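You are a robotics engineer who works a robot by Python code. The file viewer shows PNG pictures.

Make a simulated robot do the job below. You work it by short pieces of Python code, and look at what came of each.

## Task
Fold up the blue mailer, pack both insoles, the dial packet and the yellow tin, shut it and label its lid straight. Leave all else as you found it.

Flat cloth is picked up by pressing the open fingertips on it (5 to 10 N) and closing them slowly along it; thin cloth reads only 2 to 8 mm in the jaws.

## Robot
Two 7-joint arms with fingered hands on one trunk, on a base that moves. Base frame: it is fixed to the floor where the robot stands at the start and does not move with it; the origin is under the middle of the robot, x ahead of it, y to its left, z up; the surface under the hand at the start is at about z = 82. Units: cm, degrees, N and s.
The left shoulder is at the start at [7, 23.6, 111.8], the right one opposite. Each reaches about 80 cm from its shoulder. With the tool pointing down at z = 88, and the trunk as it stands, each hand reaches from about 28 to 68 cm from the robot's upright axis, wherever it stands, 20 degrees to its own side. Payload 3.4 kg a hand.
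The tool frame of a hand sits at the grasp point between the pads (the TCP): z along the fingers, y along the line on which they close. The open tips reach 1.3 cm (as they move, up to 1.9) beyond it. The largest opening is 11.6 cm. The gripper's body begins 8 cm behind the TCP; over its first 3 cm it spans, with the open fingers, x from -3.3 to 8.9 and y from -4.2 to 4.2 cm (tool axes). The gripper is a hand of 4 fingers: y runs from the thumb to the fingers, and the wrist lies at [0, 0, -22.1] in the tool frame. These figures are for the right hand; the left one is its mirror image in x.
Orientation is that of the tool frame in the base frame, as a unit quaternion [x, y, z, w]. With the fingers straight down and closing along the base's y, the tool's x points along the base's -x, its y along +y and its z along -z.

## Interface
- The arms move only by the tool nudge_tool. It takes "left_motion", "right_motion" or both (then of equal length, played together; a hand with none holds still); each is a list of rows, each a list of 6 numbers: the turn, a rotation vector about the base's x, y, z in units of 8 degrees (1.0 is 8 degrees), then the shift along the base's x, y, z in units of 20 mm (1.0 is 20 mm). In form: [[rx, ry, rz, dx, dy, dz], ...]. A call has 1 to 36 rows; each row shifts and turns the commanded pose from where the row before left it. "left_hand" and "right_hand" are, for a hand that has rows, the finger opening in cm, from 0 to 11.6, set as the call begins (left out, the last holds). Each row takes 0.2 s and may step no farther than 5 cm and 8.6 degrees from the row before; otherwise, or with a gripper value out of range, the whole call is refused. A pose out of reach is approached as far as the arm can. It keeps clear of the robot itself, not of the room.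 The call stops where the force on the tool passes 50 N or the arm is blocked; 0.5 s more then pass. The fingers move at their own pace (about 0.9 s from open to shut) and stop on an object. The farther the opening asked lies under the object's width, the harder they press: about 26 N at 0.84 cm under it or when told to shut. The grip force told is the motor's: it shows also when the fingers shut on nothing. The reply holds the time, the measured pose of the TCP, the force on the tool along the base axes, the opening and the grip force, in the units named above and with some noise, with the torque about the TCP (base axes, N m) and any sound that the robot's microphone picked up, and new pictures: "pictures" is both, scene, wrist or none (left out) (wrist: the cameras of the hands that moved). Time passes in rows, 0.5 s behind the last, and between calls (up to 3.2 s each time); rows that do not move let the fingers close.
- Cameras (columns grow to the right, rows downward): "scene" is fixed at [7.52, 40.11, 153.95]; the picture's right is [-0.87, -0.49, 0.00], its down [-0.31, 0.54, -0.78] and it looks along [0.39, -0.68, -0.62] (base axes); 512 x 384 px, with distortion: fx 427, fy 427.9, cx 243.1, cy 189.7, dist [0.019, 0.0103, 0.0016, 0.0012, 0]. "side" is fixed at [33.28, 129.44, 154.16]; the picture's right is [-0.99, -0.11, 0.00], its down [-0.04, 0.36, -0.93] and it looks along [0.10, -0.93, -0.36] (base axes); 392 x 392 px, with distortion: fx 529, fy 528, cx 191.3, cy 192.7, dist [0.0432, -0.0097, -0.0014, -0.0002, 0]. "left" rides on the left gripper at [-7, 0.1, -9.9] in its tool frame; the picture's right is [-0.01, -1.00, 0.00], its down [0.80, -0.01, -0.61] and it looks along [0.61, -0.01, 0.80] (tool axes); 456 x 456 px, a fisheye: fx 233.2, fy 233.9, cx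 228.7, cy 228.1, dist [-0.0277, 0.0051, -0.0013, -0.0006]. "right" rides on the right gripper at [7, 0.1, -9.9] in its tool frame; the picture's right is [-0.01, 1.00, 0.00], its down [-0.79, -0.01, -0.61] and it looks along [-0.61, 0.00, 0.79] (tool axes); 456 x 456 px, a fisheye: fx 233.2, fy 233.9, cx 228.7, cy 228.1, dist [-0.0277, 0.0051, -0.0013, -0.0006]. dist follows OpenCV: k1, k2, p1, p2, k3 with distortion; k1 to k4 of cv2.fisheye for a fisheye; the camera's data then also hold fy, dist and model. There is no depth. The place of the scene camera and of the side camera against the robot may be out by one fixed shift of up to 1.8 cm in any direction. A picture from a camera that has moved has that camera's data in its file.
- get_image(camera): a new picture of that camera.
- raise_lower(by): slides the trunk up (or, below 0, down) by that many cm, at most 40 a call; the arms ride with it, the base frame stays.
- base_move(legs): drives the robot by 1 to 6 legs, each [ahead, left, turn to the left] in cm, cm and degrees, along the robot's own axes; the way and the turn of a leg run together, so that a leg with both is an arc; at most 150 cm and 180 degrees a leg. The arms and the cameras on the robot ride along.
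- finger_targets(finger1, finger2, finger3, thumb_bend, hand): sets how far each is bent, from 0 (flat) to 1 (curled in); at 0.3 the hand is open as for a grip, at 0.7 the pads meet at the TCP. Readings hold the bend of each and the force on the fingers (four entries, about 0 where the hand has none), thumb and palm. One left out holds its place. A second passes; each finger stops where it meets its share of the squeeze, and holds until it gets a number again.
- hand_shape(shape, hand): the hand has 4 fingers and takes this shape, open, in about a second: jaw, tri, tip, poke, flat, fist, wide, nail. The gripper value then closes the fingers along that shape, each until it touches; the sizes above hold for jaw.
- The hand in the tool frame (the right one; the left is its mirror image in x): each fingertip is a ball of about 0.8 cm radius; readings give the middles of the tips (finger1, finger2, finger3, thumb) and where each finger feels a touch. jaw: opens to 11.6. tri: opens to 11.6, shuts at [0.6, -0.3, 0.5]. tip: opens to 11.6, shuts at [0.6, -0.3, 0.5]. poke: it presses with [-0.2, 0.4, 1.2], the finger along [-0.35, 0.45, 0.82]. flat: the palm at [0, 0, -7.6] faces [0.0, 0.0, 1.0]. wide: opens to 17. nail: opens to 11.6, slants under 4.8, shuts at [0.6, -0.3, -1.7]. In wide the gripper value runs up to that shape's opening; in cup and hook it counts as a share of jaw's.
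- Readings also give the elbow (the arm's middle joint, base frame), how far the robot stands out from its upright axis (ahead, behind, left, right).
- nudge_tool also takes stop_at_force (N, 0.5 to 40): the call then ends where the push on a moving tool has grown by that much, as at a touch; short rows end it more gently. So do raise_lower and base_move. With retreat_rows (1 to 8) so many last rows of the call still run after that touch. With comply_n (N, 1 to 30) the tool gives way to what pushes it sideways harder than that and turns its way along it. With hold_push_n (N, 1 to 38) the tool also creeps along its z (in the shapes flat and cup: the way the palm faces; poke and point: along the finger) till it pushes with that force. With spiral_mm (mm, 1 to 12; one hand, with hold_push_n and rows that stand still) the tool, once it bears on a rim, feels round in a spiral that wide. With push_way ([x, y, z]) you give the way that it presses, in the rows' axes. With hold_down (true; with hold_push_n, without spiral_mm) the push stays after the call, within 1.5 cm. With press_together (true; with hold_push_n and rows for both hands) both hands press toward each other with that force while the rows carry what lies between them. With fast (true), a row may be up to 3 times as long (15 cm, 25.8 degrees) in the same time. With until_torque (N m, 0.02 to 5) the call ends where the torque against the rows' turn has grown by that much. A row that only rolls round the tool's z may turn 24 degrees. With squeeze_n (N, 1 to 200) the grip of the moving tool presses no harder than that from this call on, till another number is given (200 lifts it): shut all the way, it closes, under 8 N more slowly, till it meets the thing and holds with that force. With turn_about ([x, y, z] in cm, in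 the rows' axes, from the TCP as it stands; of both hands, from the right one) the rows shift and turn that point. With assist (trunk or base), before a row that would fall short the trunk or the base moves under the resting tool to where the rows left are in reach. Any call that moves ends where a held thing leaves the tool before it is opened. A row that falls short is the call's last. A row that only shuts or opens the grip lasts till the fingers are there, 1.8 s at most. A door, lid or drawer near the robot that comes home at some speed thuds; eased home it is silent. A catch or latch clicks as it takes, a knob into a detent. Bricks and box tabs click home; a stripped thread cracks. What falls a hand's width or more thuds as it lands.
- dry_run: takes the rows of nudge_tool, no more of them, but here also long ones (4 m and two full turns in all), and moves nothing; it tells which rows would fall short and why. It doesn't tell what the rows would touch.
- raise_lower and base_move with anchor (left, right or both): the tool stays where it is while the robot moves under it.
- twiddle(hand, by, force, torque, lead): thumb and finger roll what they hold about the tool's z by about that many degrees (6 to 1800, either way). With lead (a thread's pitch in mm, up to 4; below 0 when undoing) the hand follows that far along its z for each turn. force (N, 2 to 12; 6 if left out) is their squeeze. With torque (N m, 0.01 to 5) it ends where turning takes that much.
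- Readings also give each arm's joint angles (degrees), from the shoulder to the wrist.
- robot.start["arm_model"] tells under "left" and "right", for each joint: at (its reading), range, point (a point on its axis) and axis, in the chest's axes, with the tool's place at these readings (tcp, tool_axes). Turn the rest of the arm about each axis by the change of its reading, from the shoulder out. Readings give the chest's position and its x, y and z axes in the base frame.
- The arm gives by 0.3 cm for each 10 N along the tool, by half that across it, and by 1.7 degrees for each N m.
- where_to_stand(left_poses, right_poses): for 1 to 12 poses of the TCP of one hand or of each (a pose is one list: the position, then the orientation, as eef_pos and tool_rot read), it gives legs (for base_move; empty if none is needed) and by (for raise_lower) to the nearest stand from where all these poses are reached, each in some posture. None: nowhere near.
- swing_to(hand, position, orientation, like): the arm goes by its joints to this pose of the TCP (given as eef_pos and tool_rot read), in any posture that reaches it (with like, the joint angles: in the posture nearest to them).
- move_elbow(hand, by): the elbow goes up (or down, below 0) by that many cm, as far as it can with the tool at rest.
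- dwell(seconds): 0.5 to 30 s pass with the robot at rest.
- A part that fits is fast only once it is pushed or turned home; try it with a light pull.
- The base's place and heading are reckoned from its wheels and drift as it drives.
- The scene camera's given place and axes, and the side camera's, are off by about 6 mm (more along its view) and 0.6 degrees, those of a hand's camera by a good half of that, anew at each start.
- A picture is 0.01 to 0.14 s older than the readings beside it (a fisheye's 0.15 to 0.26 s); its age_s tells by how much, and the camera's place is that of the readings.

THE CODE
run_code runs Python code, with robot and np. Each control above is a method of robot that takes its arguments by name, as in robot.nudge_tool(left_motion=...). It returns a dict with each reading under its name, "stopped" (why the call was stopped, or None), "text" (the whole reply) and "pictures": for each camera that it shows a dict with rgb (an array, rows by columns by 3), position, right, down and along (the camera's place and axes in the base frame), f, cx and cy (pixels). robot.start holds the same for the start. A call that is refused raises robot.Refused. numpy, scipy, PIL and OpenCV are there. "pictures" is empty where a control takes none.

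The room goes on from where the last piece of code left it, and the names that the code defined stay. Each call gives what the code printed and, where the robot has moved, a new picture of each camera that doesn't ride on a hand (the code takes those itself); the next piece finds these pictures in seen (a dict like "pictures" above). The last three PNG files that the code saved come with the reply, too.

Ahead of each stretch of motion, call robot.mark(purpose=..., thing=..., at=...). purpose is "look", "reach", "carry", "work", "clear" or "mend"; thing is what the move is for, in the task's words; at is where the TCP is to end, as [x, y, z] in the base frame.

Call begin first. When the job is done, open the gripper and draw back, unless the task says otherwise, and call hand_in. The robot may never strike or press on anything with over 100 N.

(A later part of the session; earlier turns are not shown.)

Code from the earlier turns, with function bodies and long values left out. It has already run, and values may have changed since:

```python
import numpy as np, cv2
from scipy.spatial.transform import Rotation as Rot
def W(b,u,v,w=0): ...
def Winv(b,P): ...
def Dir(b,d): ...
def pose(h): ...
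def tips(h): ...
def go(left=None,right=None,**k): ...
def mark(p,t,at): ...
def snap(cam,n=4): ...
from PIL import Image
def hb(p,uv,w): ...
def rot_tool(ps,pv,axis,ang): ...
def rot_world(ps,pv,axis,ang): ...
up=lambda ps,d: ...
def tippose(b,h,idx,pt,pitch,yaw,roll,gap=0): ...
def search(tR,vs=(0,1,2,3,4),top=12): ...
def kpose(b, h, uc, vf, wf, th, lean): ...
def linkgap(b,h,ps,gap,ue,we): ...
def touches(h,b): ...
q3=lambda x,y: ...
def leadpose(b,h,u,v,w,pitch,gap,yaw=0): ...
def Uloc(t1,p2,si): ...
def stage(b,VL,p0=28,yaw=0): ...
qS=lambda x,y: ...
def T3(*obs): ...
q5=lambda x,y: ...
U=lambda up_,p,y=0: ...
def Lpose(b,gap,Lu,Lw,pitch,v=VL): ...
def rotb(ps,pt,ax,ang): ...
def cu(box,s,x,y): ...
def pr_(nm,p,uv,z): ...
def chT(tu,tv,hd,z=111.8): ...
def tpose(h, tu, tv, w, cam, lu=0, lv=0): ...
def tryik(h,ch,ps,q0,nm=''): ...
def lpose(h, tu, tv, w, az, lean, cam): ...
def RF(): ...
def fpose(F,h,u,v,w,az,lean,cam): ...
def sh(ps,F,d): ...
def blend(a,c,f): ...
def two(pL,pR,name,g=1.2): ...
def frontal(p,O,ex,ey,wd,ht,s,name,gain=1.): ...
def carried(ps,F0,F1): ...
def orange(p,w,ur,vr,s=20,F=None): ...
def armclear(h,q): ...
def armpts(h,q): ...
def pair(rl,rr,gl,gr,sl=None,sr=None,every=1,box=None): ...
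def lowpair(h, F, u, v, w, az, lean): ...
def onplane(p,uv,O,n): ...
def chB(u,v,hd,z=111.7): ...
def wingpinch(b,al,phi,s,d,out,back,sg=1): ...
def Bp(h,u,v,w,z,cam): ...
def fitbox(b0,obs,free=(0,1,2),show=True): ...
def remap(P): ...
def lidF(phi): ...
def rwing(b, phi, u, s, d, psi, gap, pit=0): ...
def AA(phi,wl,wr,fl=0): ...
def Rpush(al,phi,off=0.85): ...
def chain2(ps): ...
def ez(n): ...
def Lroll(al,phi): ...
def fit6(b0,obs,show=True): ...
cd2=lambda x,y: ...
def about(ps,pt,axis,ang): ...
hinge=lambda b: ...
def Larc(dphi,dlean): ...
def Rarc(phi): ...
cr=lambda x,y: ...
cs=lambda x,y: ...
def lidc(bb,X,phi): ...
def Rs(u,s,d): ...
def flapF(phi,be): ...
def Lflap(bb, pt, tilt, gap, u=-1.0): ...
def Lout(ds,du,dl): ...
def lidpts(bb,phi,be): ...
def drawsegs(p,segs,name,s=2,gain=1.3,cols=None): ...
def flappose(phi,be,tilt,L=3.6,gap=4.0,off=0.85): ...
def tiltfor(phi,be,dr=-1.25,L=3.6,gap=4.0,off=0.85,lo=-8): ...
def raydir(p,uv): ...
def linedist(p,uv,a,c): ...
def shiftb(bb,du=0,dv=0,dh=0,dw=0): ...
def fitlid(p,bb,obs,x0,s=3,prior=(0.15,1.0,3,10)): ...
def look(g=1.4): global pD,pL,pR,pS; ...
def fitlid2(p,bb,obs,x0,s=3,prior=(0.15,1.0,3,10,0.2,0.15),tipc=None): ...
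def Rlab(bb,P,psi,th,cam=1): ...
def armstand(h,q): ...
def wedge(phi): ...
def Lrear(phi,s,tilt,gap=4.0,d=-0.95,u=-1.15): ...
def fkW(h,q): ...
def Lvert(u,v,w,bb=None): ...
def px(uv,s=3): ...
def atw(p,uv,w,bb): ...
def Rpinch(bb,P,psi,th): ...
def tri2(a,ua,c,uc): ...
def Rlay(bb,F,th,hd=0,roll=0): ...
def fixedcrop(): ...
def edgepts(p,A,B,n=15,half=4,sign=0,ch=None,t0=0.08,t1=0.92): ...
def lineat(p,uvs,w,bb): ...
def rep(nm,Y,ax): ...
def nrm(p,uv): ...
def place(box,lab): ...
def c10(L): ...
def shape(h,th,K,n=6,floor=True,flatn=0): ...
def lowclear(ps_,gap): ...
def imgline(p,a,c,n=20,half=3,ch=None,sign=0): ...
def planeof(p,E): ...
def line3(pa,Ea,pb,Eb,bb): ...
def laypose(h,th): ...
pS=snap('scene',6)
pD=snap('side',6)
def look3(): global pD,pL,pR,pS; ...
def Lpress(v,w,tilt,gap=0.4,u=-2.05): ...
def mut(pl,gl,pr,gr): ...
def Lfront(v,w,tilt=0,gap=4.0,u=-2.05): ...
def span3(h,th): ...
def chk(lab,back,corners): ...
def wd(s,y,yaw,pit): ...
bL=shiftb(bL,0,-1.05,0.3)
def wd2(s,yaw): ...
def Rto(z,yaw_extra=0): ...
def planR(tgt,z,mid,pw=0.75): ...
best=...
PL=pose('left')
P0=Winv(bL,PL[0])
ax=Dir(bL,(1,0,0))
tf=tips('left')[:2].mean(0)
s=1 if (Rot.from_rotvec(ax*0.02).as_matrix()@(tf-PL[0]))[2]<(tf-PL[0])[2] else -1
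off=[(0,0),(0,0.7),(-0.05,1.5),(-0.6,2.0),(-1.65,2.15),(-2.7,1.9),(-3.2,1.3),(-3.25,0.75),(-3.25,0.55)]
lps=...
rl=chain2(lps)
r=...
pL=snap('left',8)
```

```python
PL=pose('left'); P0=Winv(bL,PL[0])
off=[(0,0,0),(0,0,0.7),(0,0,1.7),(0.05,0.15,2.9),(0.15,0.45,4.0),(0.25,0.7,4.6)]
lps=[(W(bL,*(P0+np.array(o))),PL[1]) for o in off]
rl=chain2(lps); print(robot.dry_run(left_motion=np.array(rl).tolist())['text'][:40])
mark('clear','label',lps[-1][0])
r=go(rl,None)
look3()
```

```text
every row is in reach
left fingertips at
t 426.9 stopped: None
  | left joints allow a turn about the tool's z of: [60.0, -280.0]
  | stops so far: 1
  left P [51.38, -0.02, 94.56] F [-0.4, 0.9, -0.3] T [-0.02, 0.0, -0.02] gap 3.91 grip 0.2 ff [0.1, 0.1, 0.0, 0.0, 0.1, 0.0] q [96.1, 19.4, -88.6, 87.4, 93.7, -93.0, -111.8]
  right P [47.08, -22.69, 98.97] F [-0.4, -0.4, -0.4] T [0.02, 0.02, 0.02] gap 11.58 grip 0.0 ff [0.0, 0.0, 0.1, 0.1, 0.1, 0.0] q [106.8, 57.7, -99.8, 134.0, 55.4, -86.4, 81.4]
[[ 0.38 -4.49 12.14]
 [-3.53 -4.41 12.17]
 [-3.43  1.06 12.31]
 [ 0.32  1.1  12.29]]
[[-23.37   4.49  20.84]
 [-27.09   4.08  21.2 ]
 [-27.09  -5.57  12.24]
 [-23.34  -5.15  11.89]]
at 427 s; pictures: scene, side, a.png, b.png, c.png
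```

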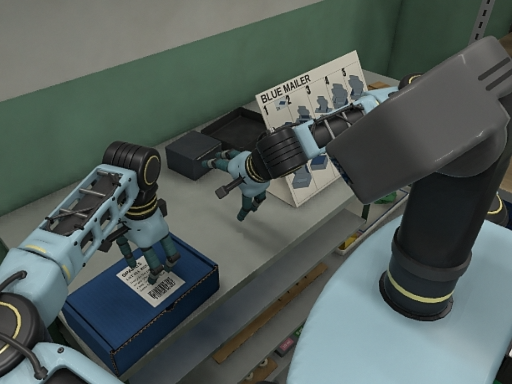

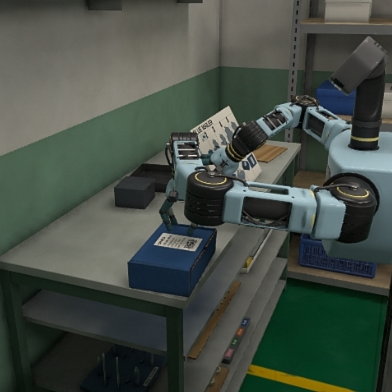

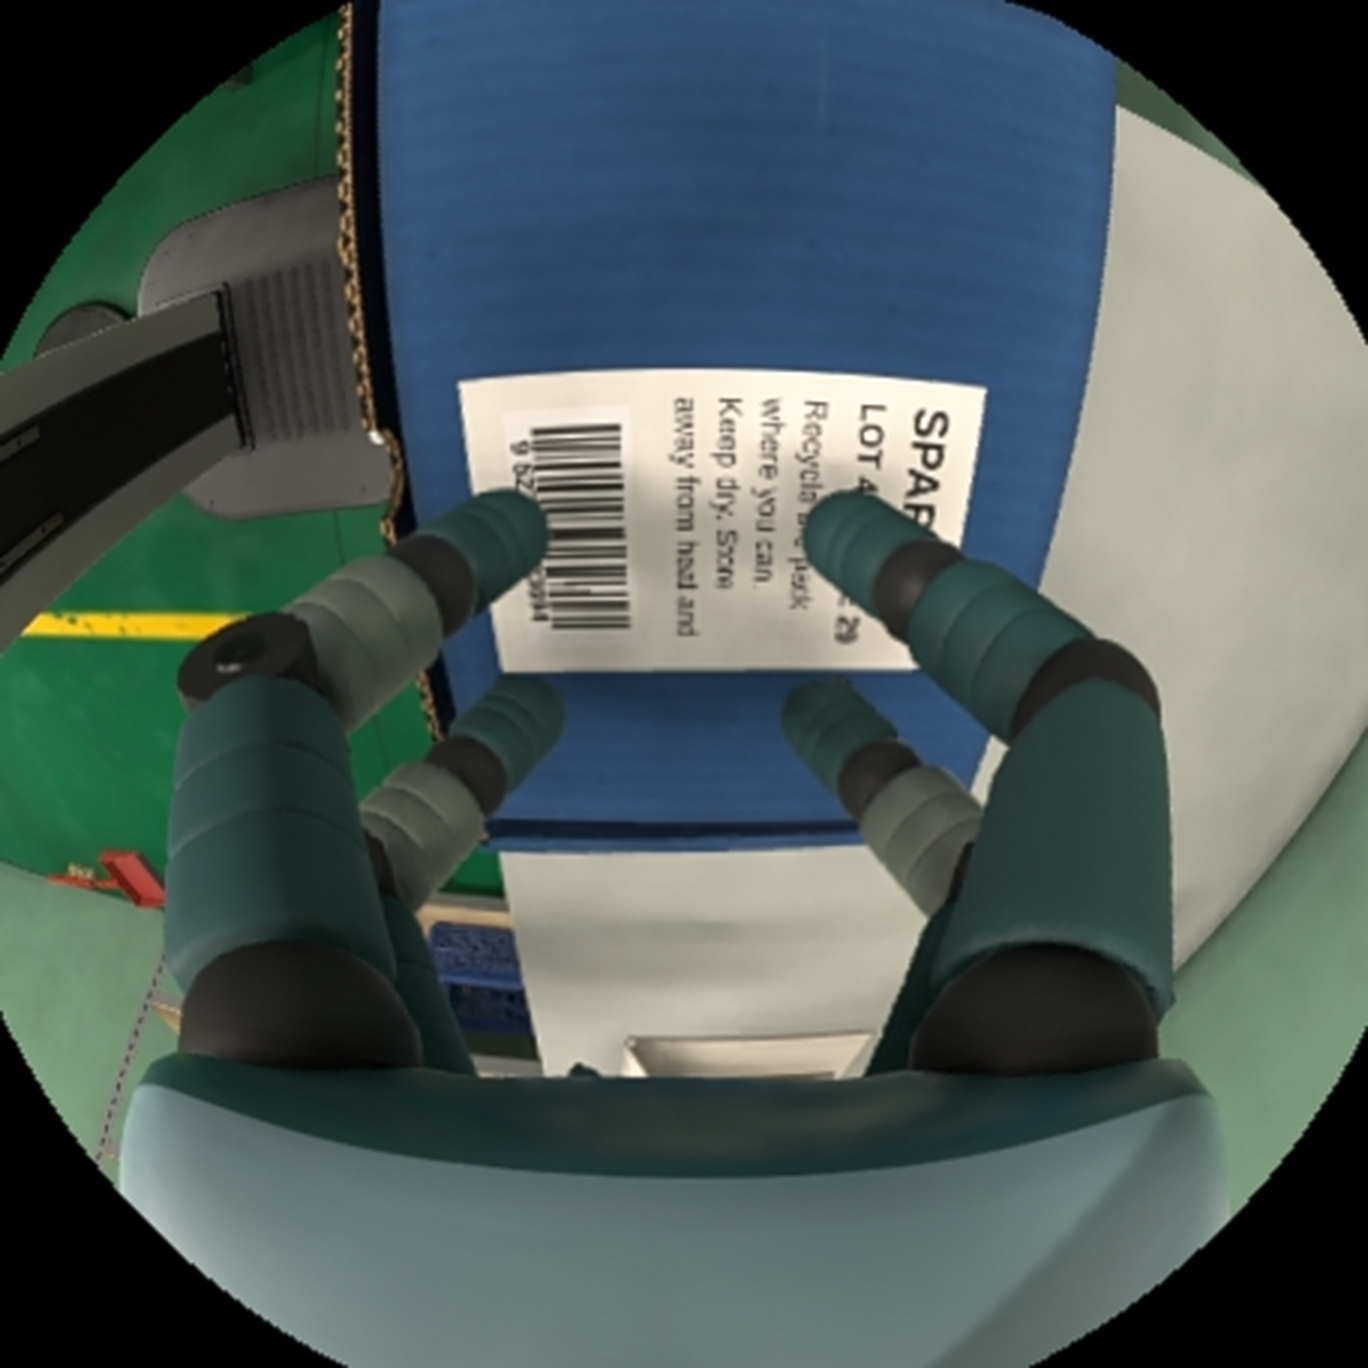

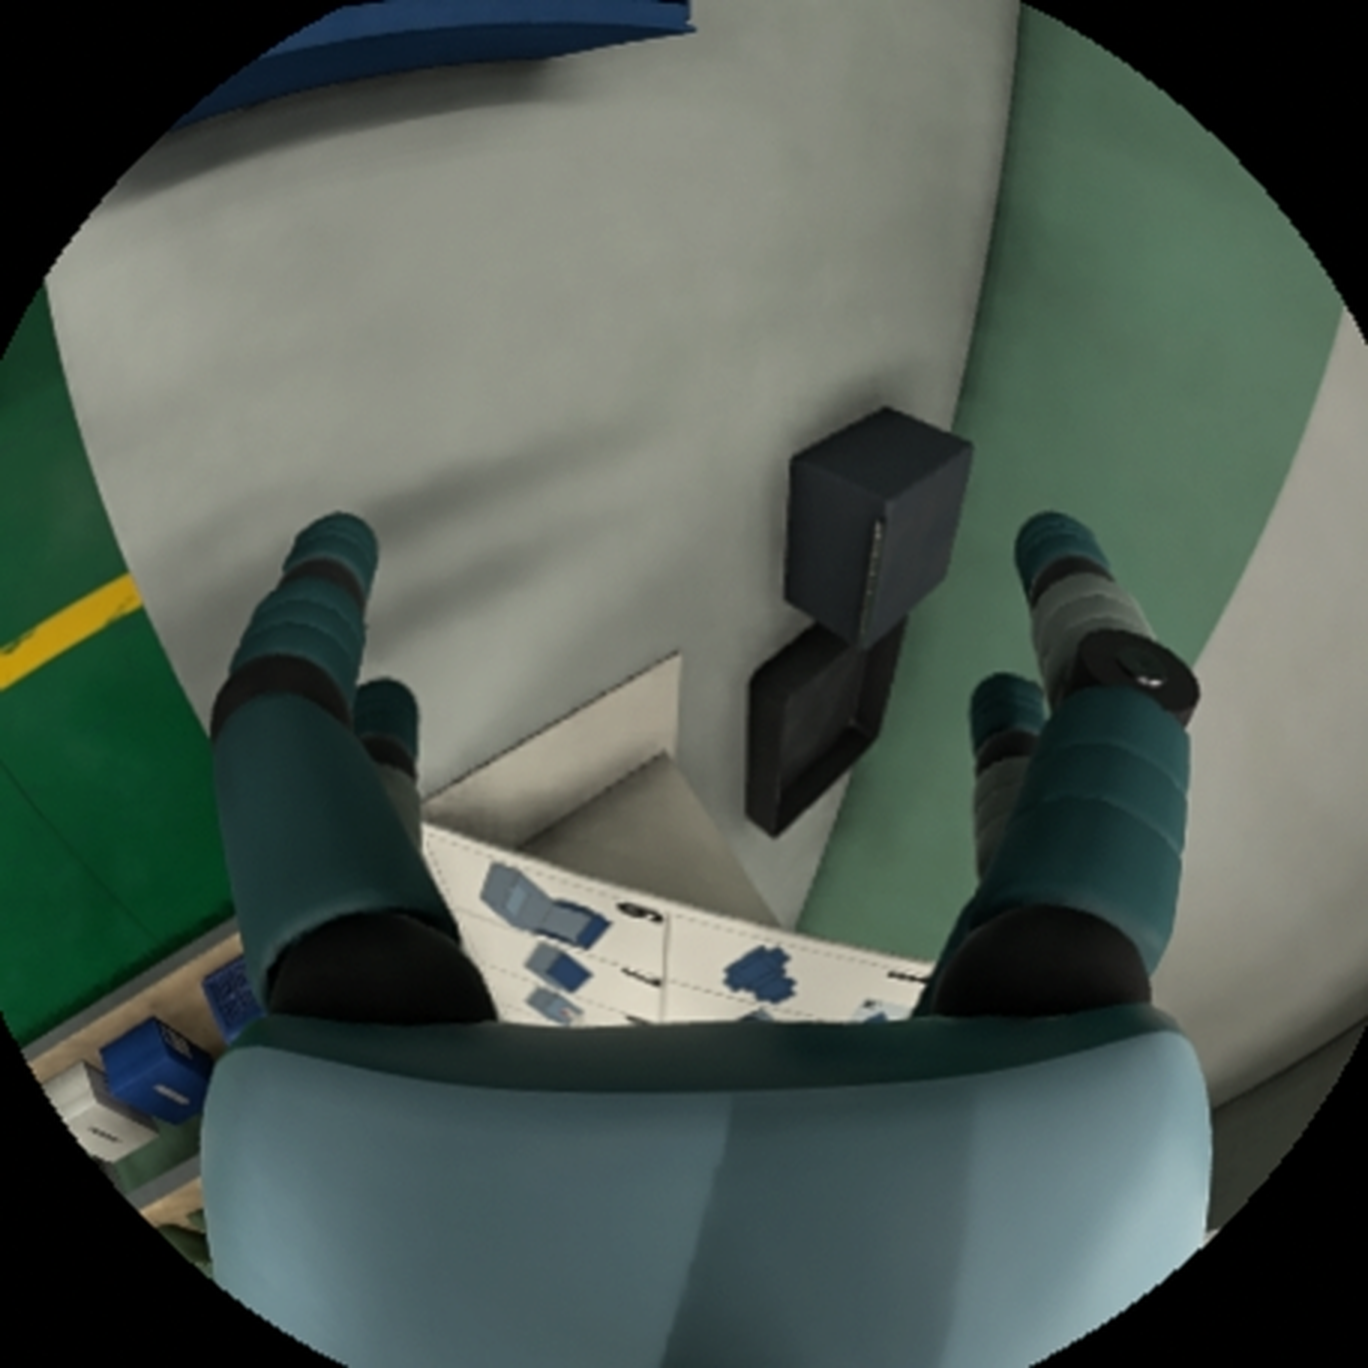

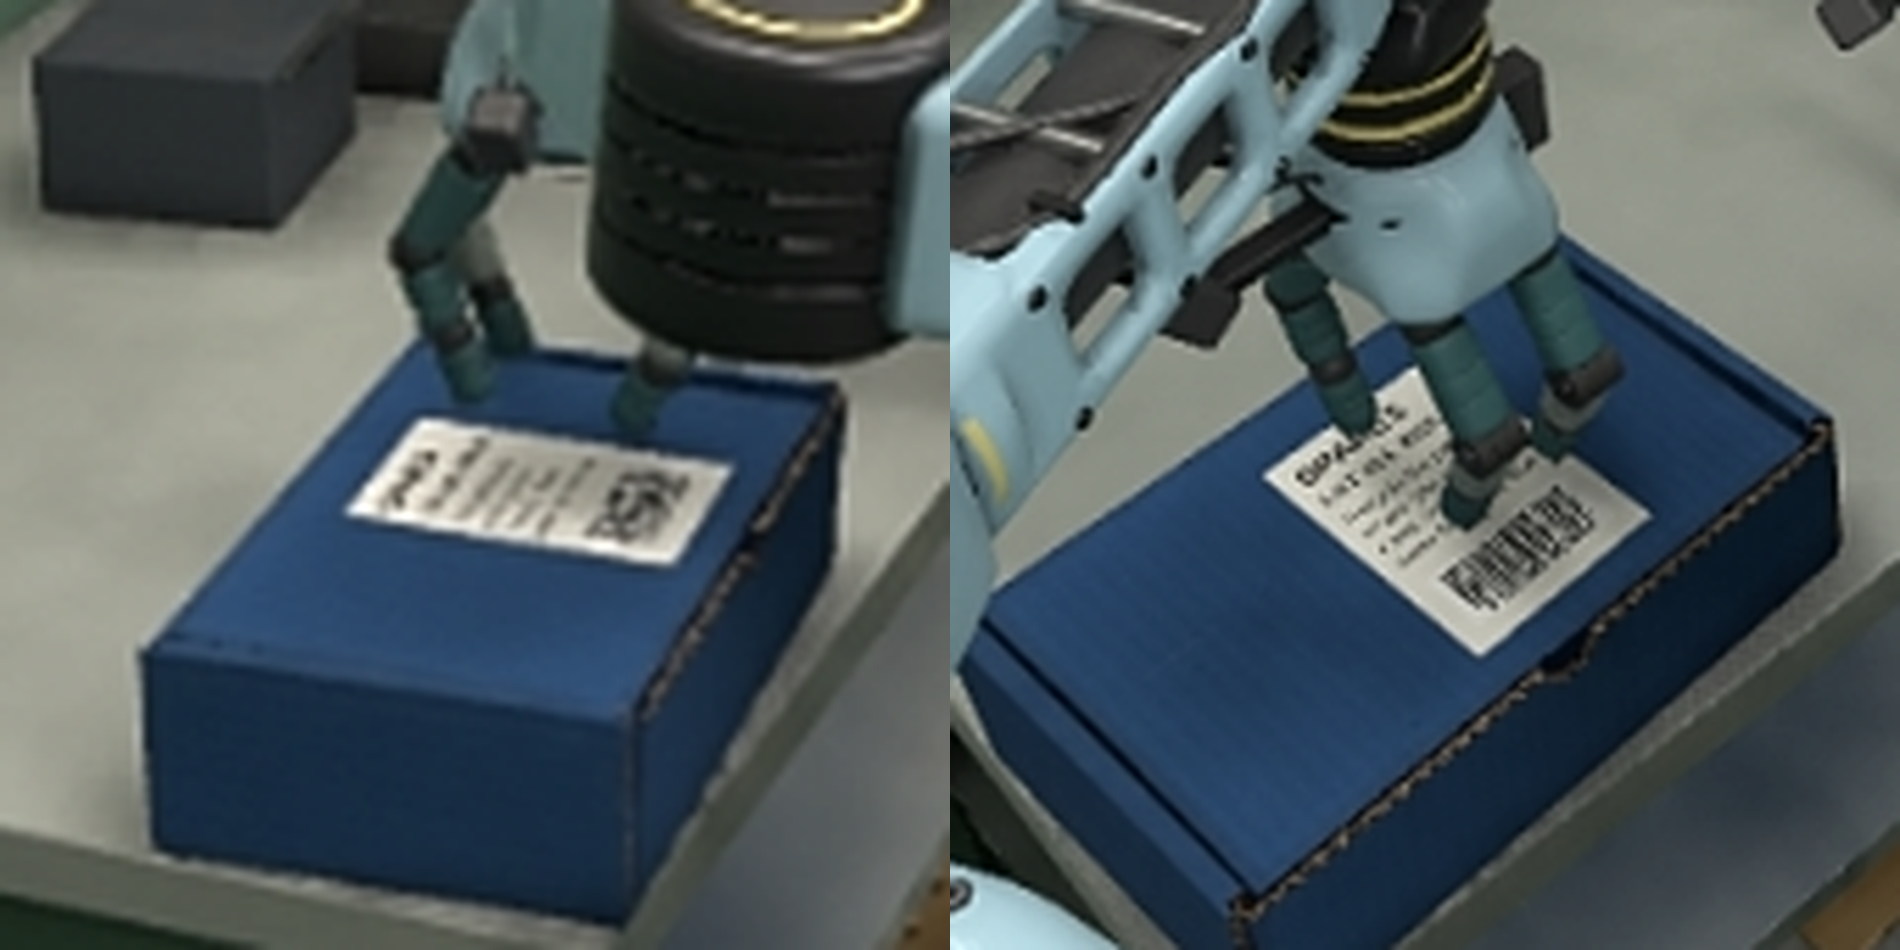

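```python
E=imgline(pL,px((470,380)),px((660,369)),n=14,ch=0); E2=imgline(pL,px((680,369)),px((830,372)),n=12,ch=0); E3=imgline(pL,px((850,374)),px((978,387)),n=12,ch=0)
for nm,e in (('near',E),('mid',E2),('far',E3)): rep('left edge '+nm,lineat(pL,e,7.5,bL),1)
rep('left edge all',lineat(pL,np.vstack([E,E2,E3]),7.5,bL),1)
rep('right edge',lineat(pL,imgline(pL,px((560,671)),px((900,669)),n=20,ch=0),7.5,bL),1)
rep('far edge',lineat(pL,imgline(pL,px((985,395)),px((967,530)),n=14,ch=0),7.5,bL),0)
rep('near edge',lineat(pL,imgline(pL,px((459,390)),px((471,490)),n=14,ch=0),7.45,bL),0)
rep('back edge',lineat(pL,np.vstack([imgline(pL,px((1115,115)),px((1093,330)),n=14,ch=0),imgline(pL,px((1090,350)),px((1043,570)),n=14,ch=0)]),7.48,bL),0)
rep('lid right edge',lineat(pL,imgline(pL,px((510,822)),px((840,817)),n=20,ch=2),7.48,bL),1)
print([atw(pL,px(c),7.5,bL).round(2).tolist() for c in [(458,381),(987,388),(503,672)]])
print('lid front', [atw(pL,px(c),7.4,bL).round(2).tolist() for c in [(378,100),(392,350),(455,715)]])
print('table edge', [atw(pL,px(c),0,bL).round(2).tolist() for c in [(500,860),(540,1070)]])
s0=robot.start['pictures']; print(s0.keys())
if 'scene' in s0:
    A=np.hstack([s0['scene']['rgb'],pS['rgb']]); Image.fromarray(A).resize((2048,768),Image.LANCZOS).save('a.png')
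if 'side' in s0:
    A=np.hstack([s0['side']['rgb'],pD['rgb']]); Image.fromarray(A).resize((1960,980),Image.LANCZOS).save('b.png')
```

```text
left edge near at0 1.90 slope 0.51 deg rms 0.006 range -6.0..-1.9
left edge mid at0 1.89 slope 0.22 deg rms 0.004 range -1.5..1.6
left edge far at0 1.88 slope 0.62 deg rms 0.006 range 2.1..5.1
left edge all at0 1.89 slope 0.40 deg rms 0.006 range -6.0..5.1
right edge at0 -5.80 slope -0.11 deg rms 0.014 range -4.6..4.4
far edge at0 5.32 slope -0.82 deg rms 0.007 range -1.7..1.8
near edge at0 -6.22 slope -0.69 deg rms 0.005 range -0.7..1.6
back edge at0 8.01 slope 0.06 deg rms 0.006 range -2.7..9.4
lid right edge at0 -11.67 slope -1.78 deg rms 0.008 range -6.8..3.7
[[1.85, -6.23, 7.5], [1.93, 5.32, 7.5], [-5.77, -6.11, 7.5]]
lid front [[8.49, -7.68, 7.4], [2.71, -7.7, 7.4], [-7.3, -7.76, 7.4]]
table edge [[-23.02, -10.43, 0.0], [-52.8, -13.06, 0.0]]
dict_keys(['scene', 'right', 'left', 'side'])
at 427 s; pictures: b.png
```

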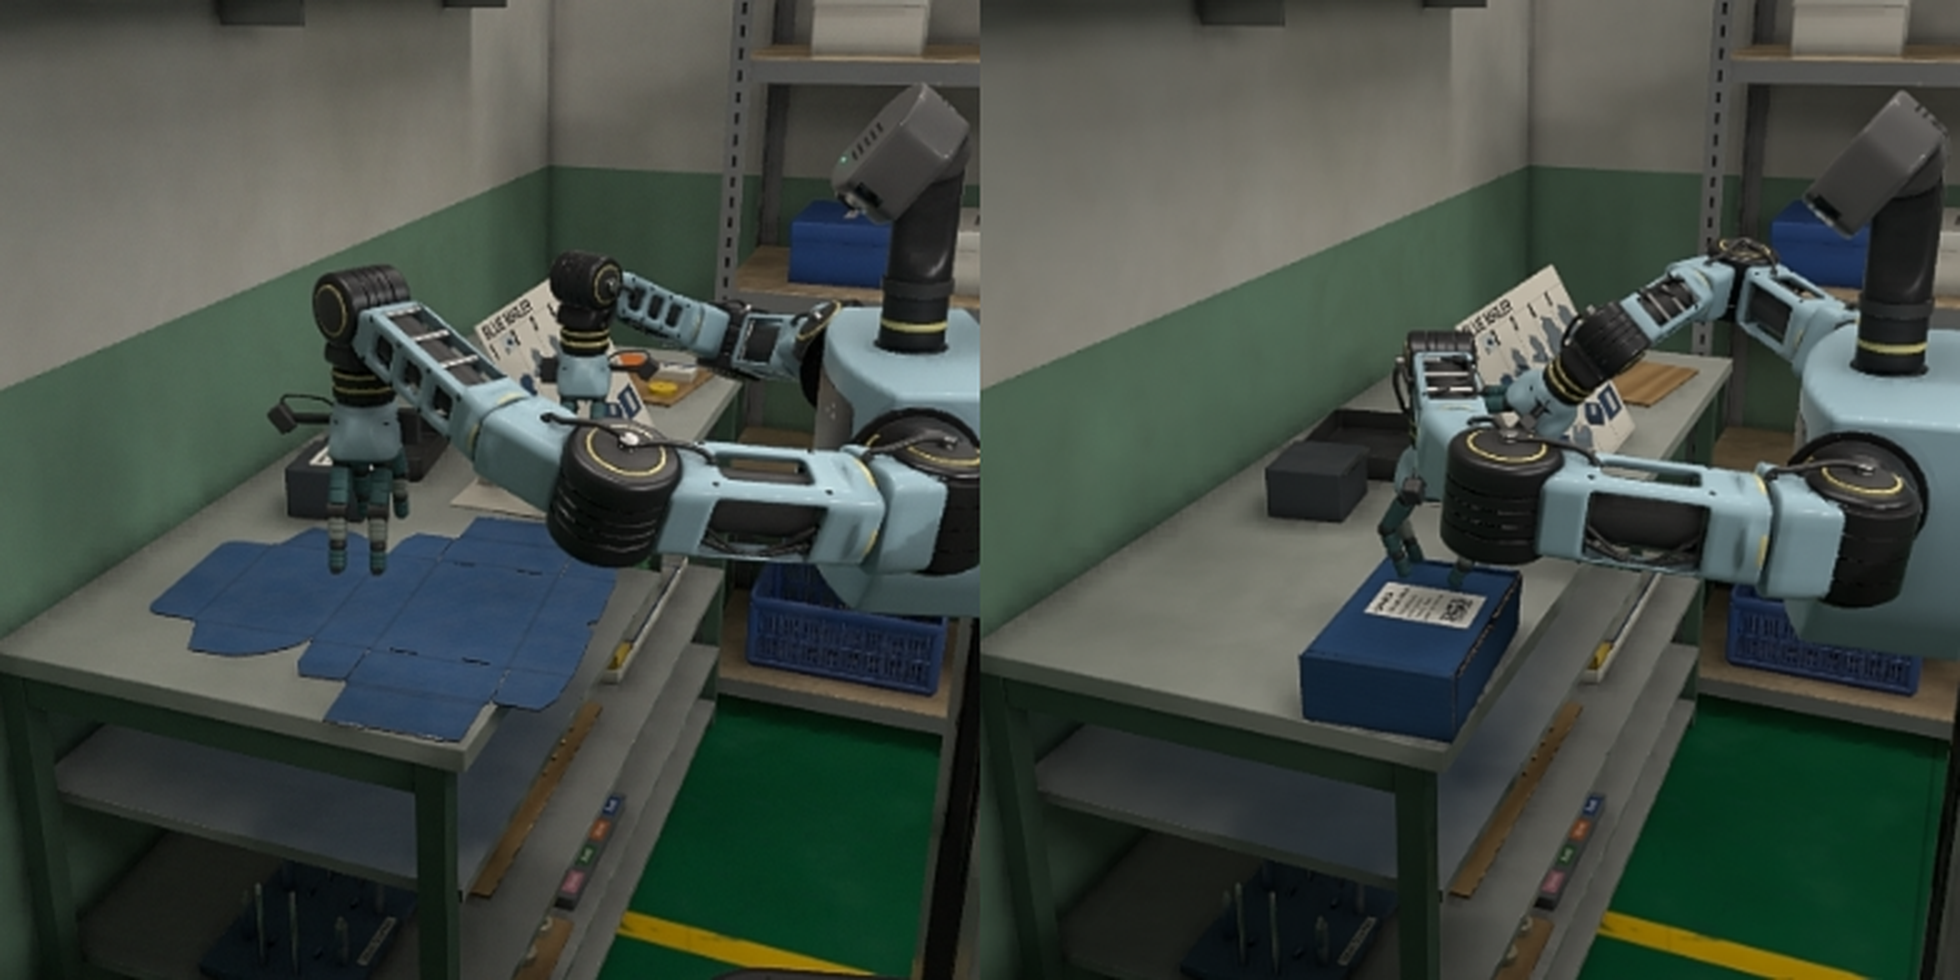

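```python
PL=pose('left'); P0=Winv(bL,PL[0]); tgt=P0+np.array([0.0,0.5,10.0])
lps=[(W(bL,*(P0+(tgt-P0)*t)),PL[1]) for t in ez(6)]
rl=chain2(lps); t=robot.dry_run(left_motion=np.array(rl).tolist())['text']; print(t[:60])
if t.startswith('every row'):
    mark('clear','blue mailer',lps[-1][0])
    r=go(rl,None,left_hand=11.6)
    look3()
    A=np.hstack([robot.start['pictures']['scene']['rgb'],pS['rgb']]); Image.fromarray(A).resize((2048,768),Image.LANCZOS).save('b.png')
```

```text
every row is in reach
left fingertips at the last pose, as n
t 428.5 stopped: None
  | left joints allow a turn about the tool's z of: [50.0, -310.0]
  | stops so far: 1
  left P [51.99, -0.03, 104.51] F [0.3, 0.4, 0.5] T [0.03, -0.01, -0.02] gap 11.56 grip 0.2 ff [0.0, 0.0, 0.0, 0.1, 0.0, 0.0] q [104.9, 16.1, -82.8, 78.7, 100.3, -102.9, -115.4]
  right P [47.08, -22.69, 98.95] F [0.7, -0.1, 0.0] T [0.03, 0.0, 0.01] gap 11.58 grip 0.0 ff [0.0, 0.0, 0.0, 0.0, 0.0, 0.1] q [106.7, 57.6, -99.9, 134.1, 55.2, -86.3, 81.6]
[[ 0.53 -7.65 21.94]
 [-3.28 -7.69 22.03]
 [-3.32  5.48 22.31]
 [ 0.45  5.51 22.45]]
[[-23.37   4.49  20.82]
 [-27.09   4.08  21.18]
 [-27.09  -5.57  12.22]
 [-23.34  -5.15  11.87]]
at 429 s; pictures: scene, side, a.png, c.png
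```

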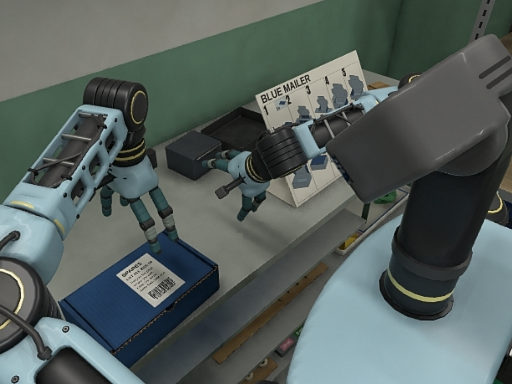

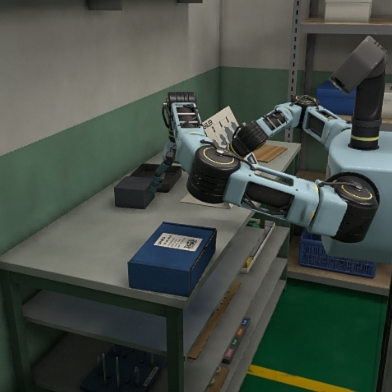

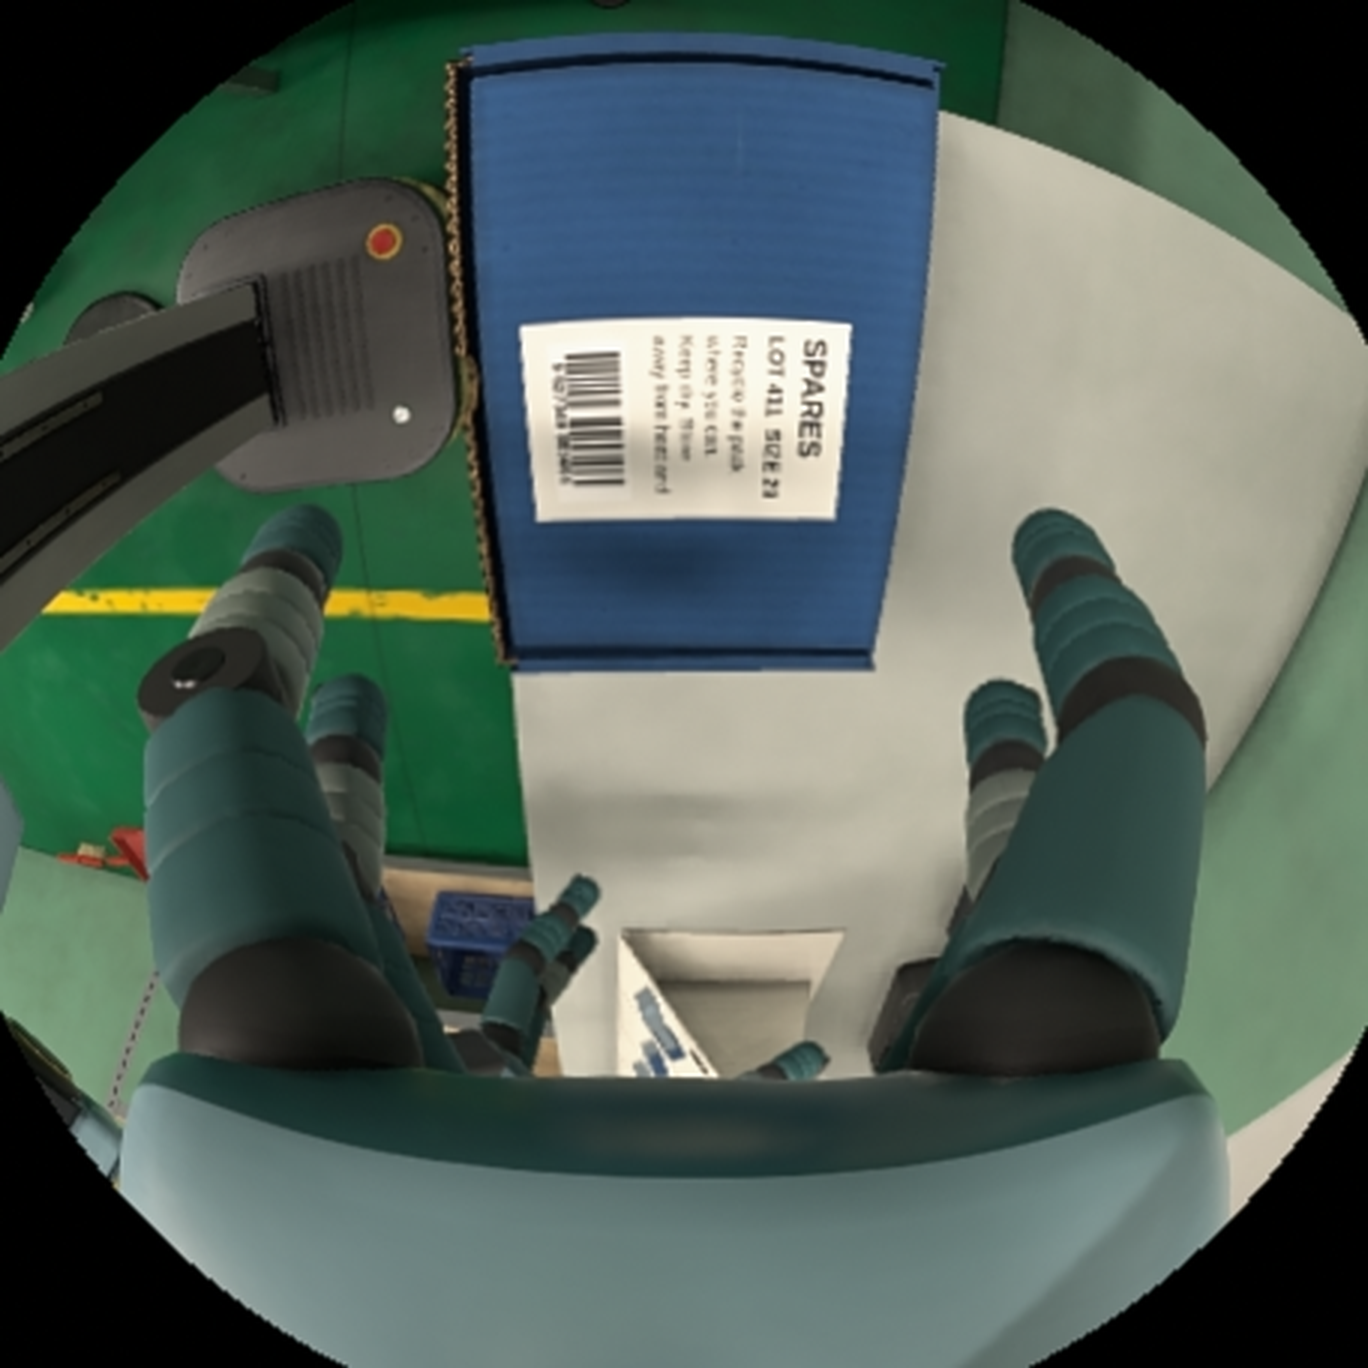

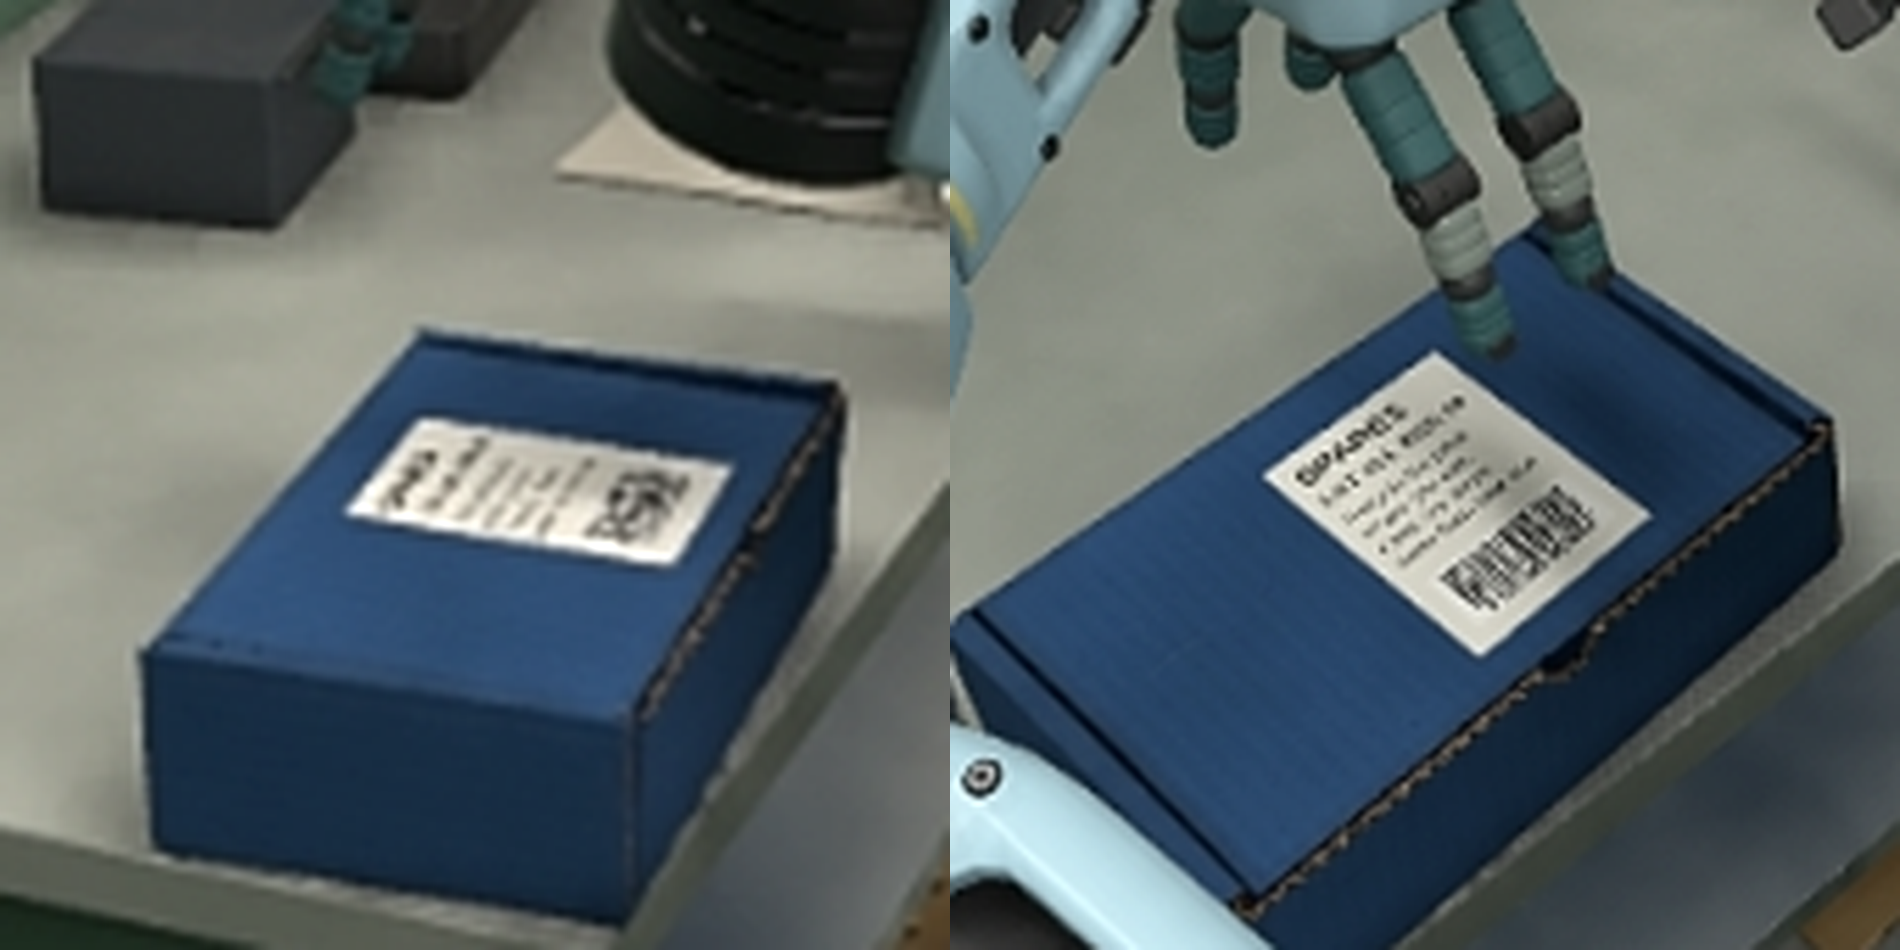

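```python
pS=snap('scene',6)
A=np.hstack([robot.start['pictures']['scene']['rgb'],pS['rgb']]); Image.fromarray(A).resize((2048,768),Image.LANCZOS).save('cmp_scene.png')
pL=snap('left',8)
rep('left edge',lineat(pL,imgline(pL,px((530,324)),px((845,323)),n=20,ch=0),7.5,bL),1)
rep('far edge',lineat(pL,imgline(pL,px((851,332)),px((836,512)),n=20,ch=0),7.5,bL),0)
rep('near edge',lineat(pL,imgline(pL,px((521,333)),px((537,512)),n=20,ch=0),7.45,bL),0)
rep('back edge',lineat(pL,np.vstack([imgline(pL,px((938,130)),px((919,360)),n=14,ch=0),imgline(pL,px((917,380)),px((876,635)),n=14,ch=0)]),7.48,bL),0)
```

```text
left edge at0 1.87 slope 0.57 deg rms 0.009 range -5.8..5.1
far edge at0 5.34 slope -0.49 deg rms 0.016 range -5.5..1.6
near edge at0 -6.21 slope -0.67 deg rms 0.017 range -5.5..1.5
back edge at0 8.03 slope 0.25 deg rms 0.010 range -11.3..9.8
at 429 s; pictures: none, as the robot has not moved
```

```python
Image.fromarray(A).resize((1792,672),Image.LANCZOS).save('c.png')
import os; print(os.getcwd())
```

```text
/workdir/runs/start0
at 429 s; pictures: c.png
```

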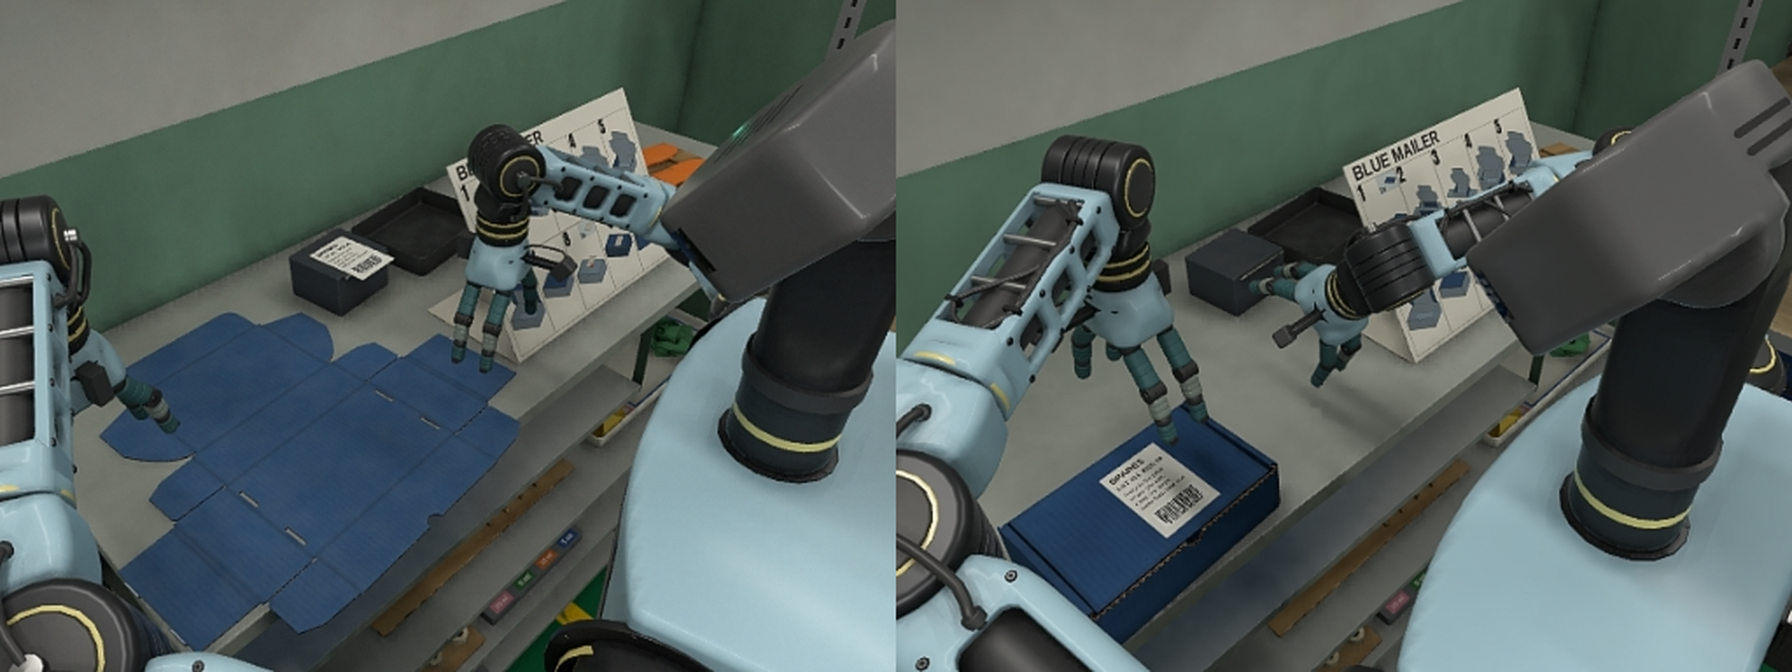

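Request:
hand_in()

```text
Handed in.
```

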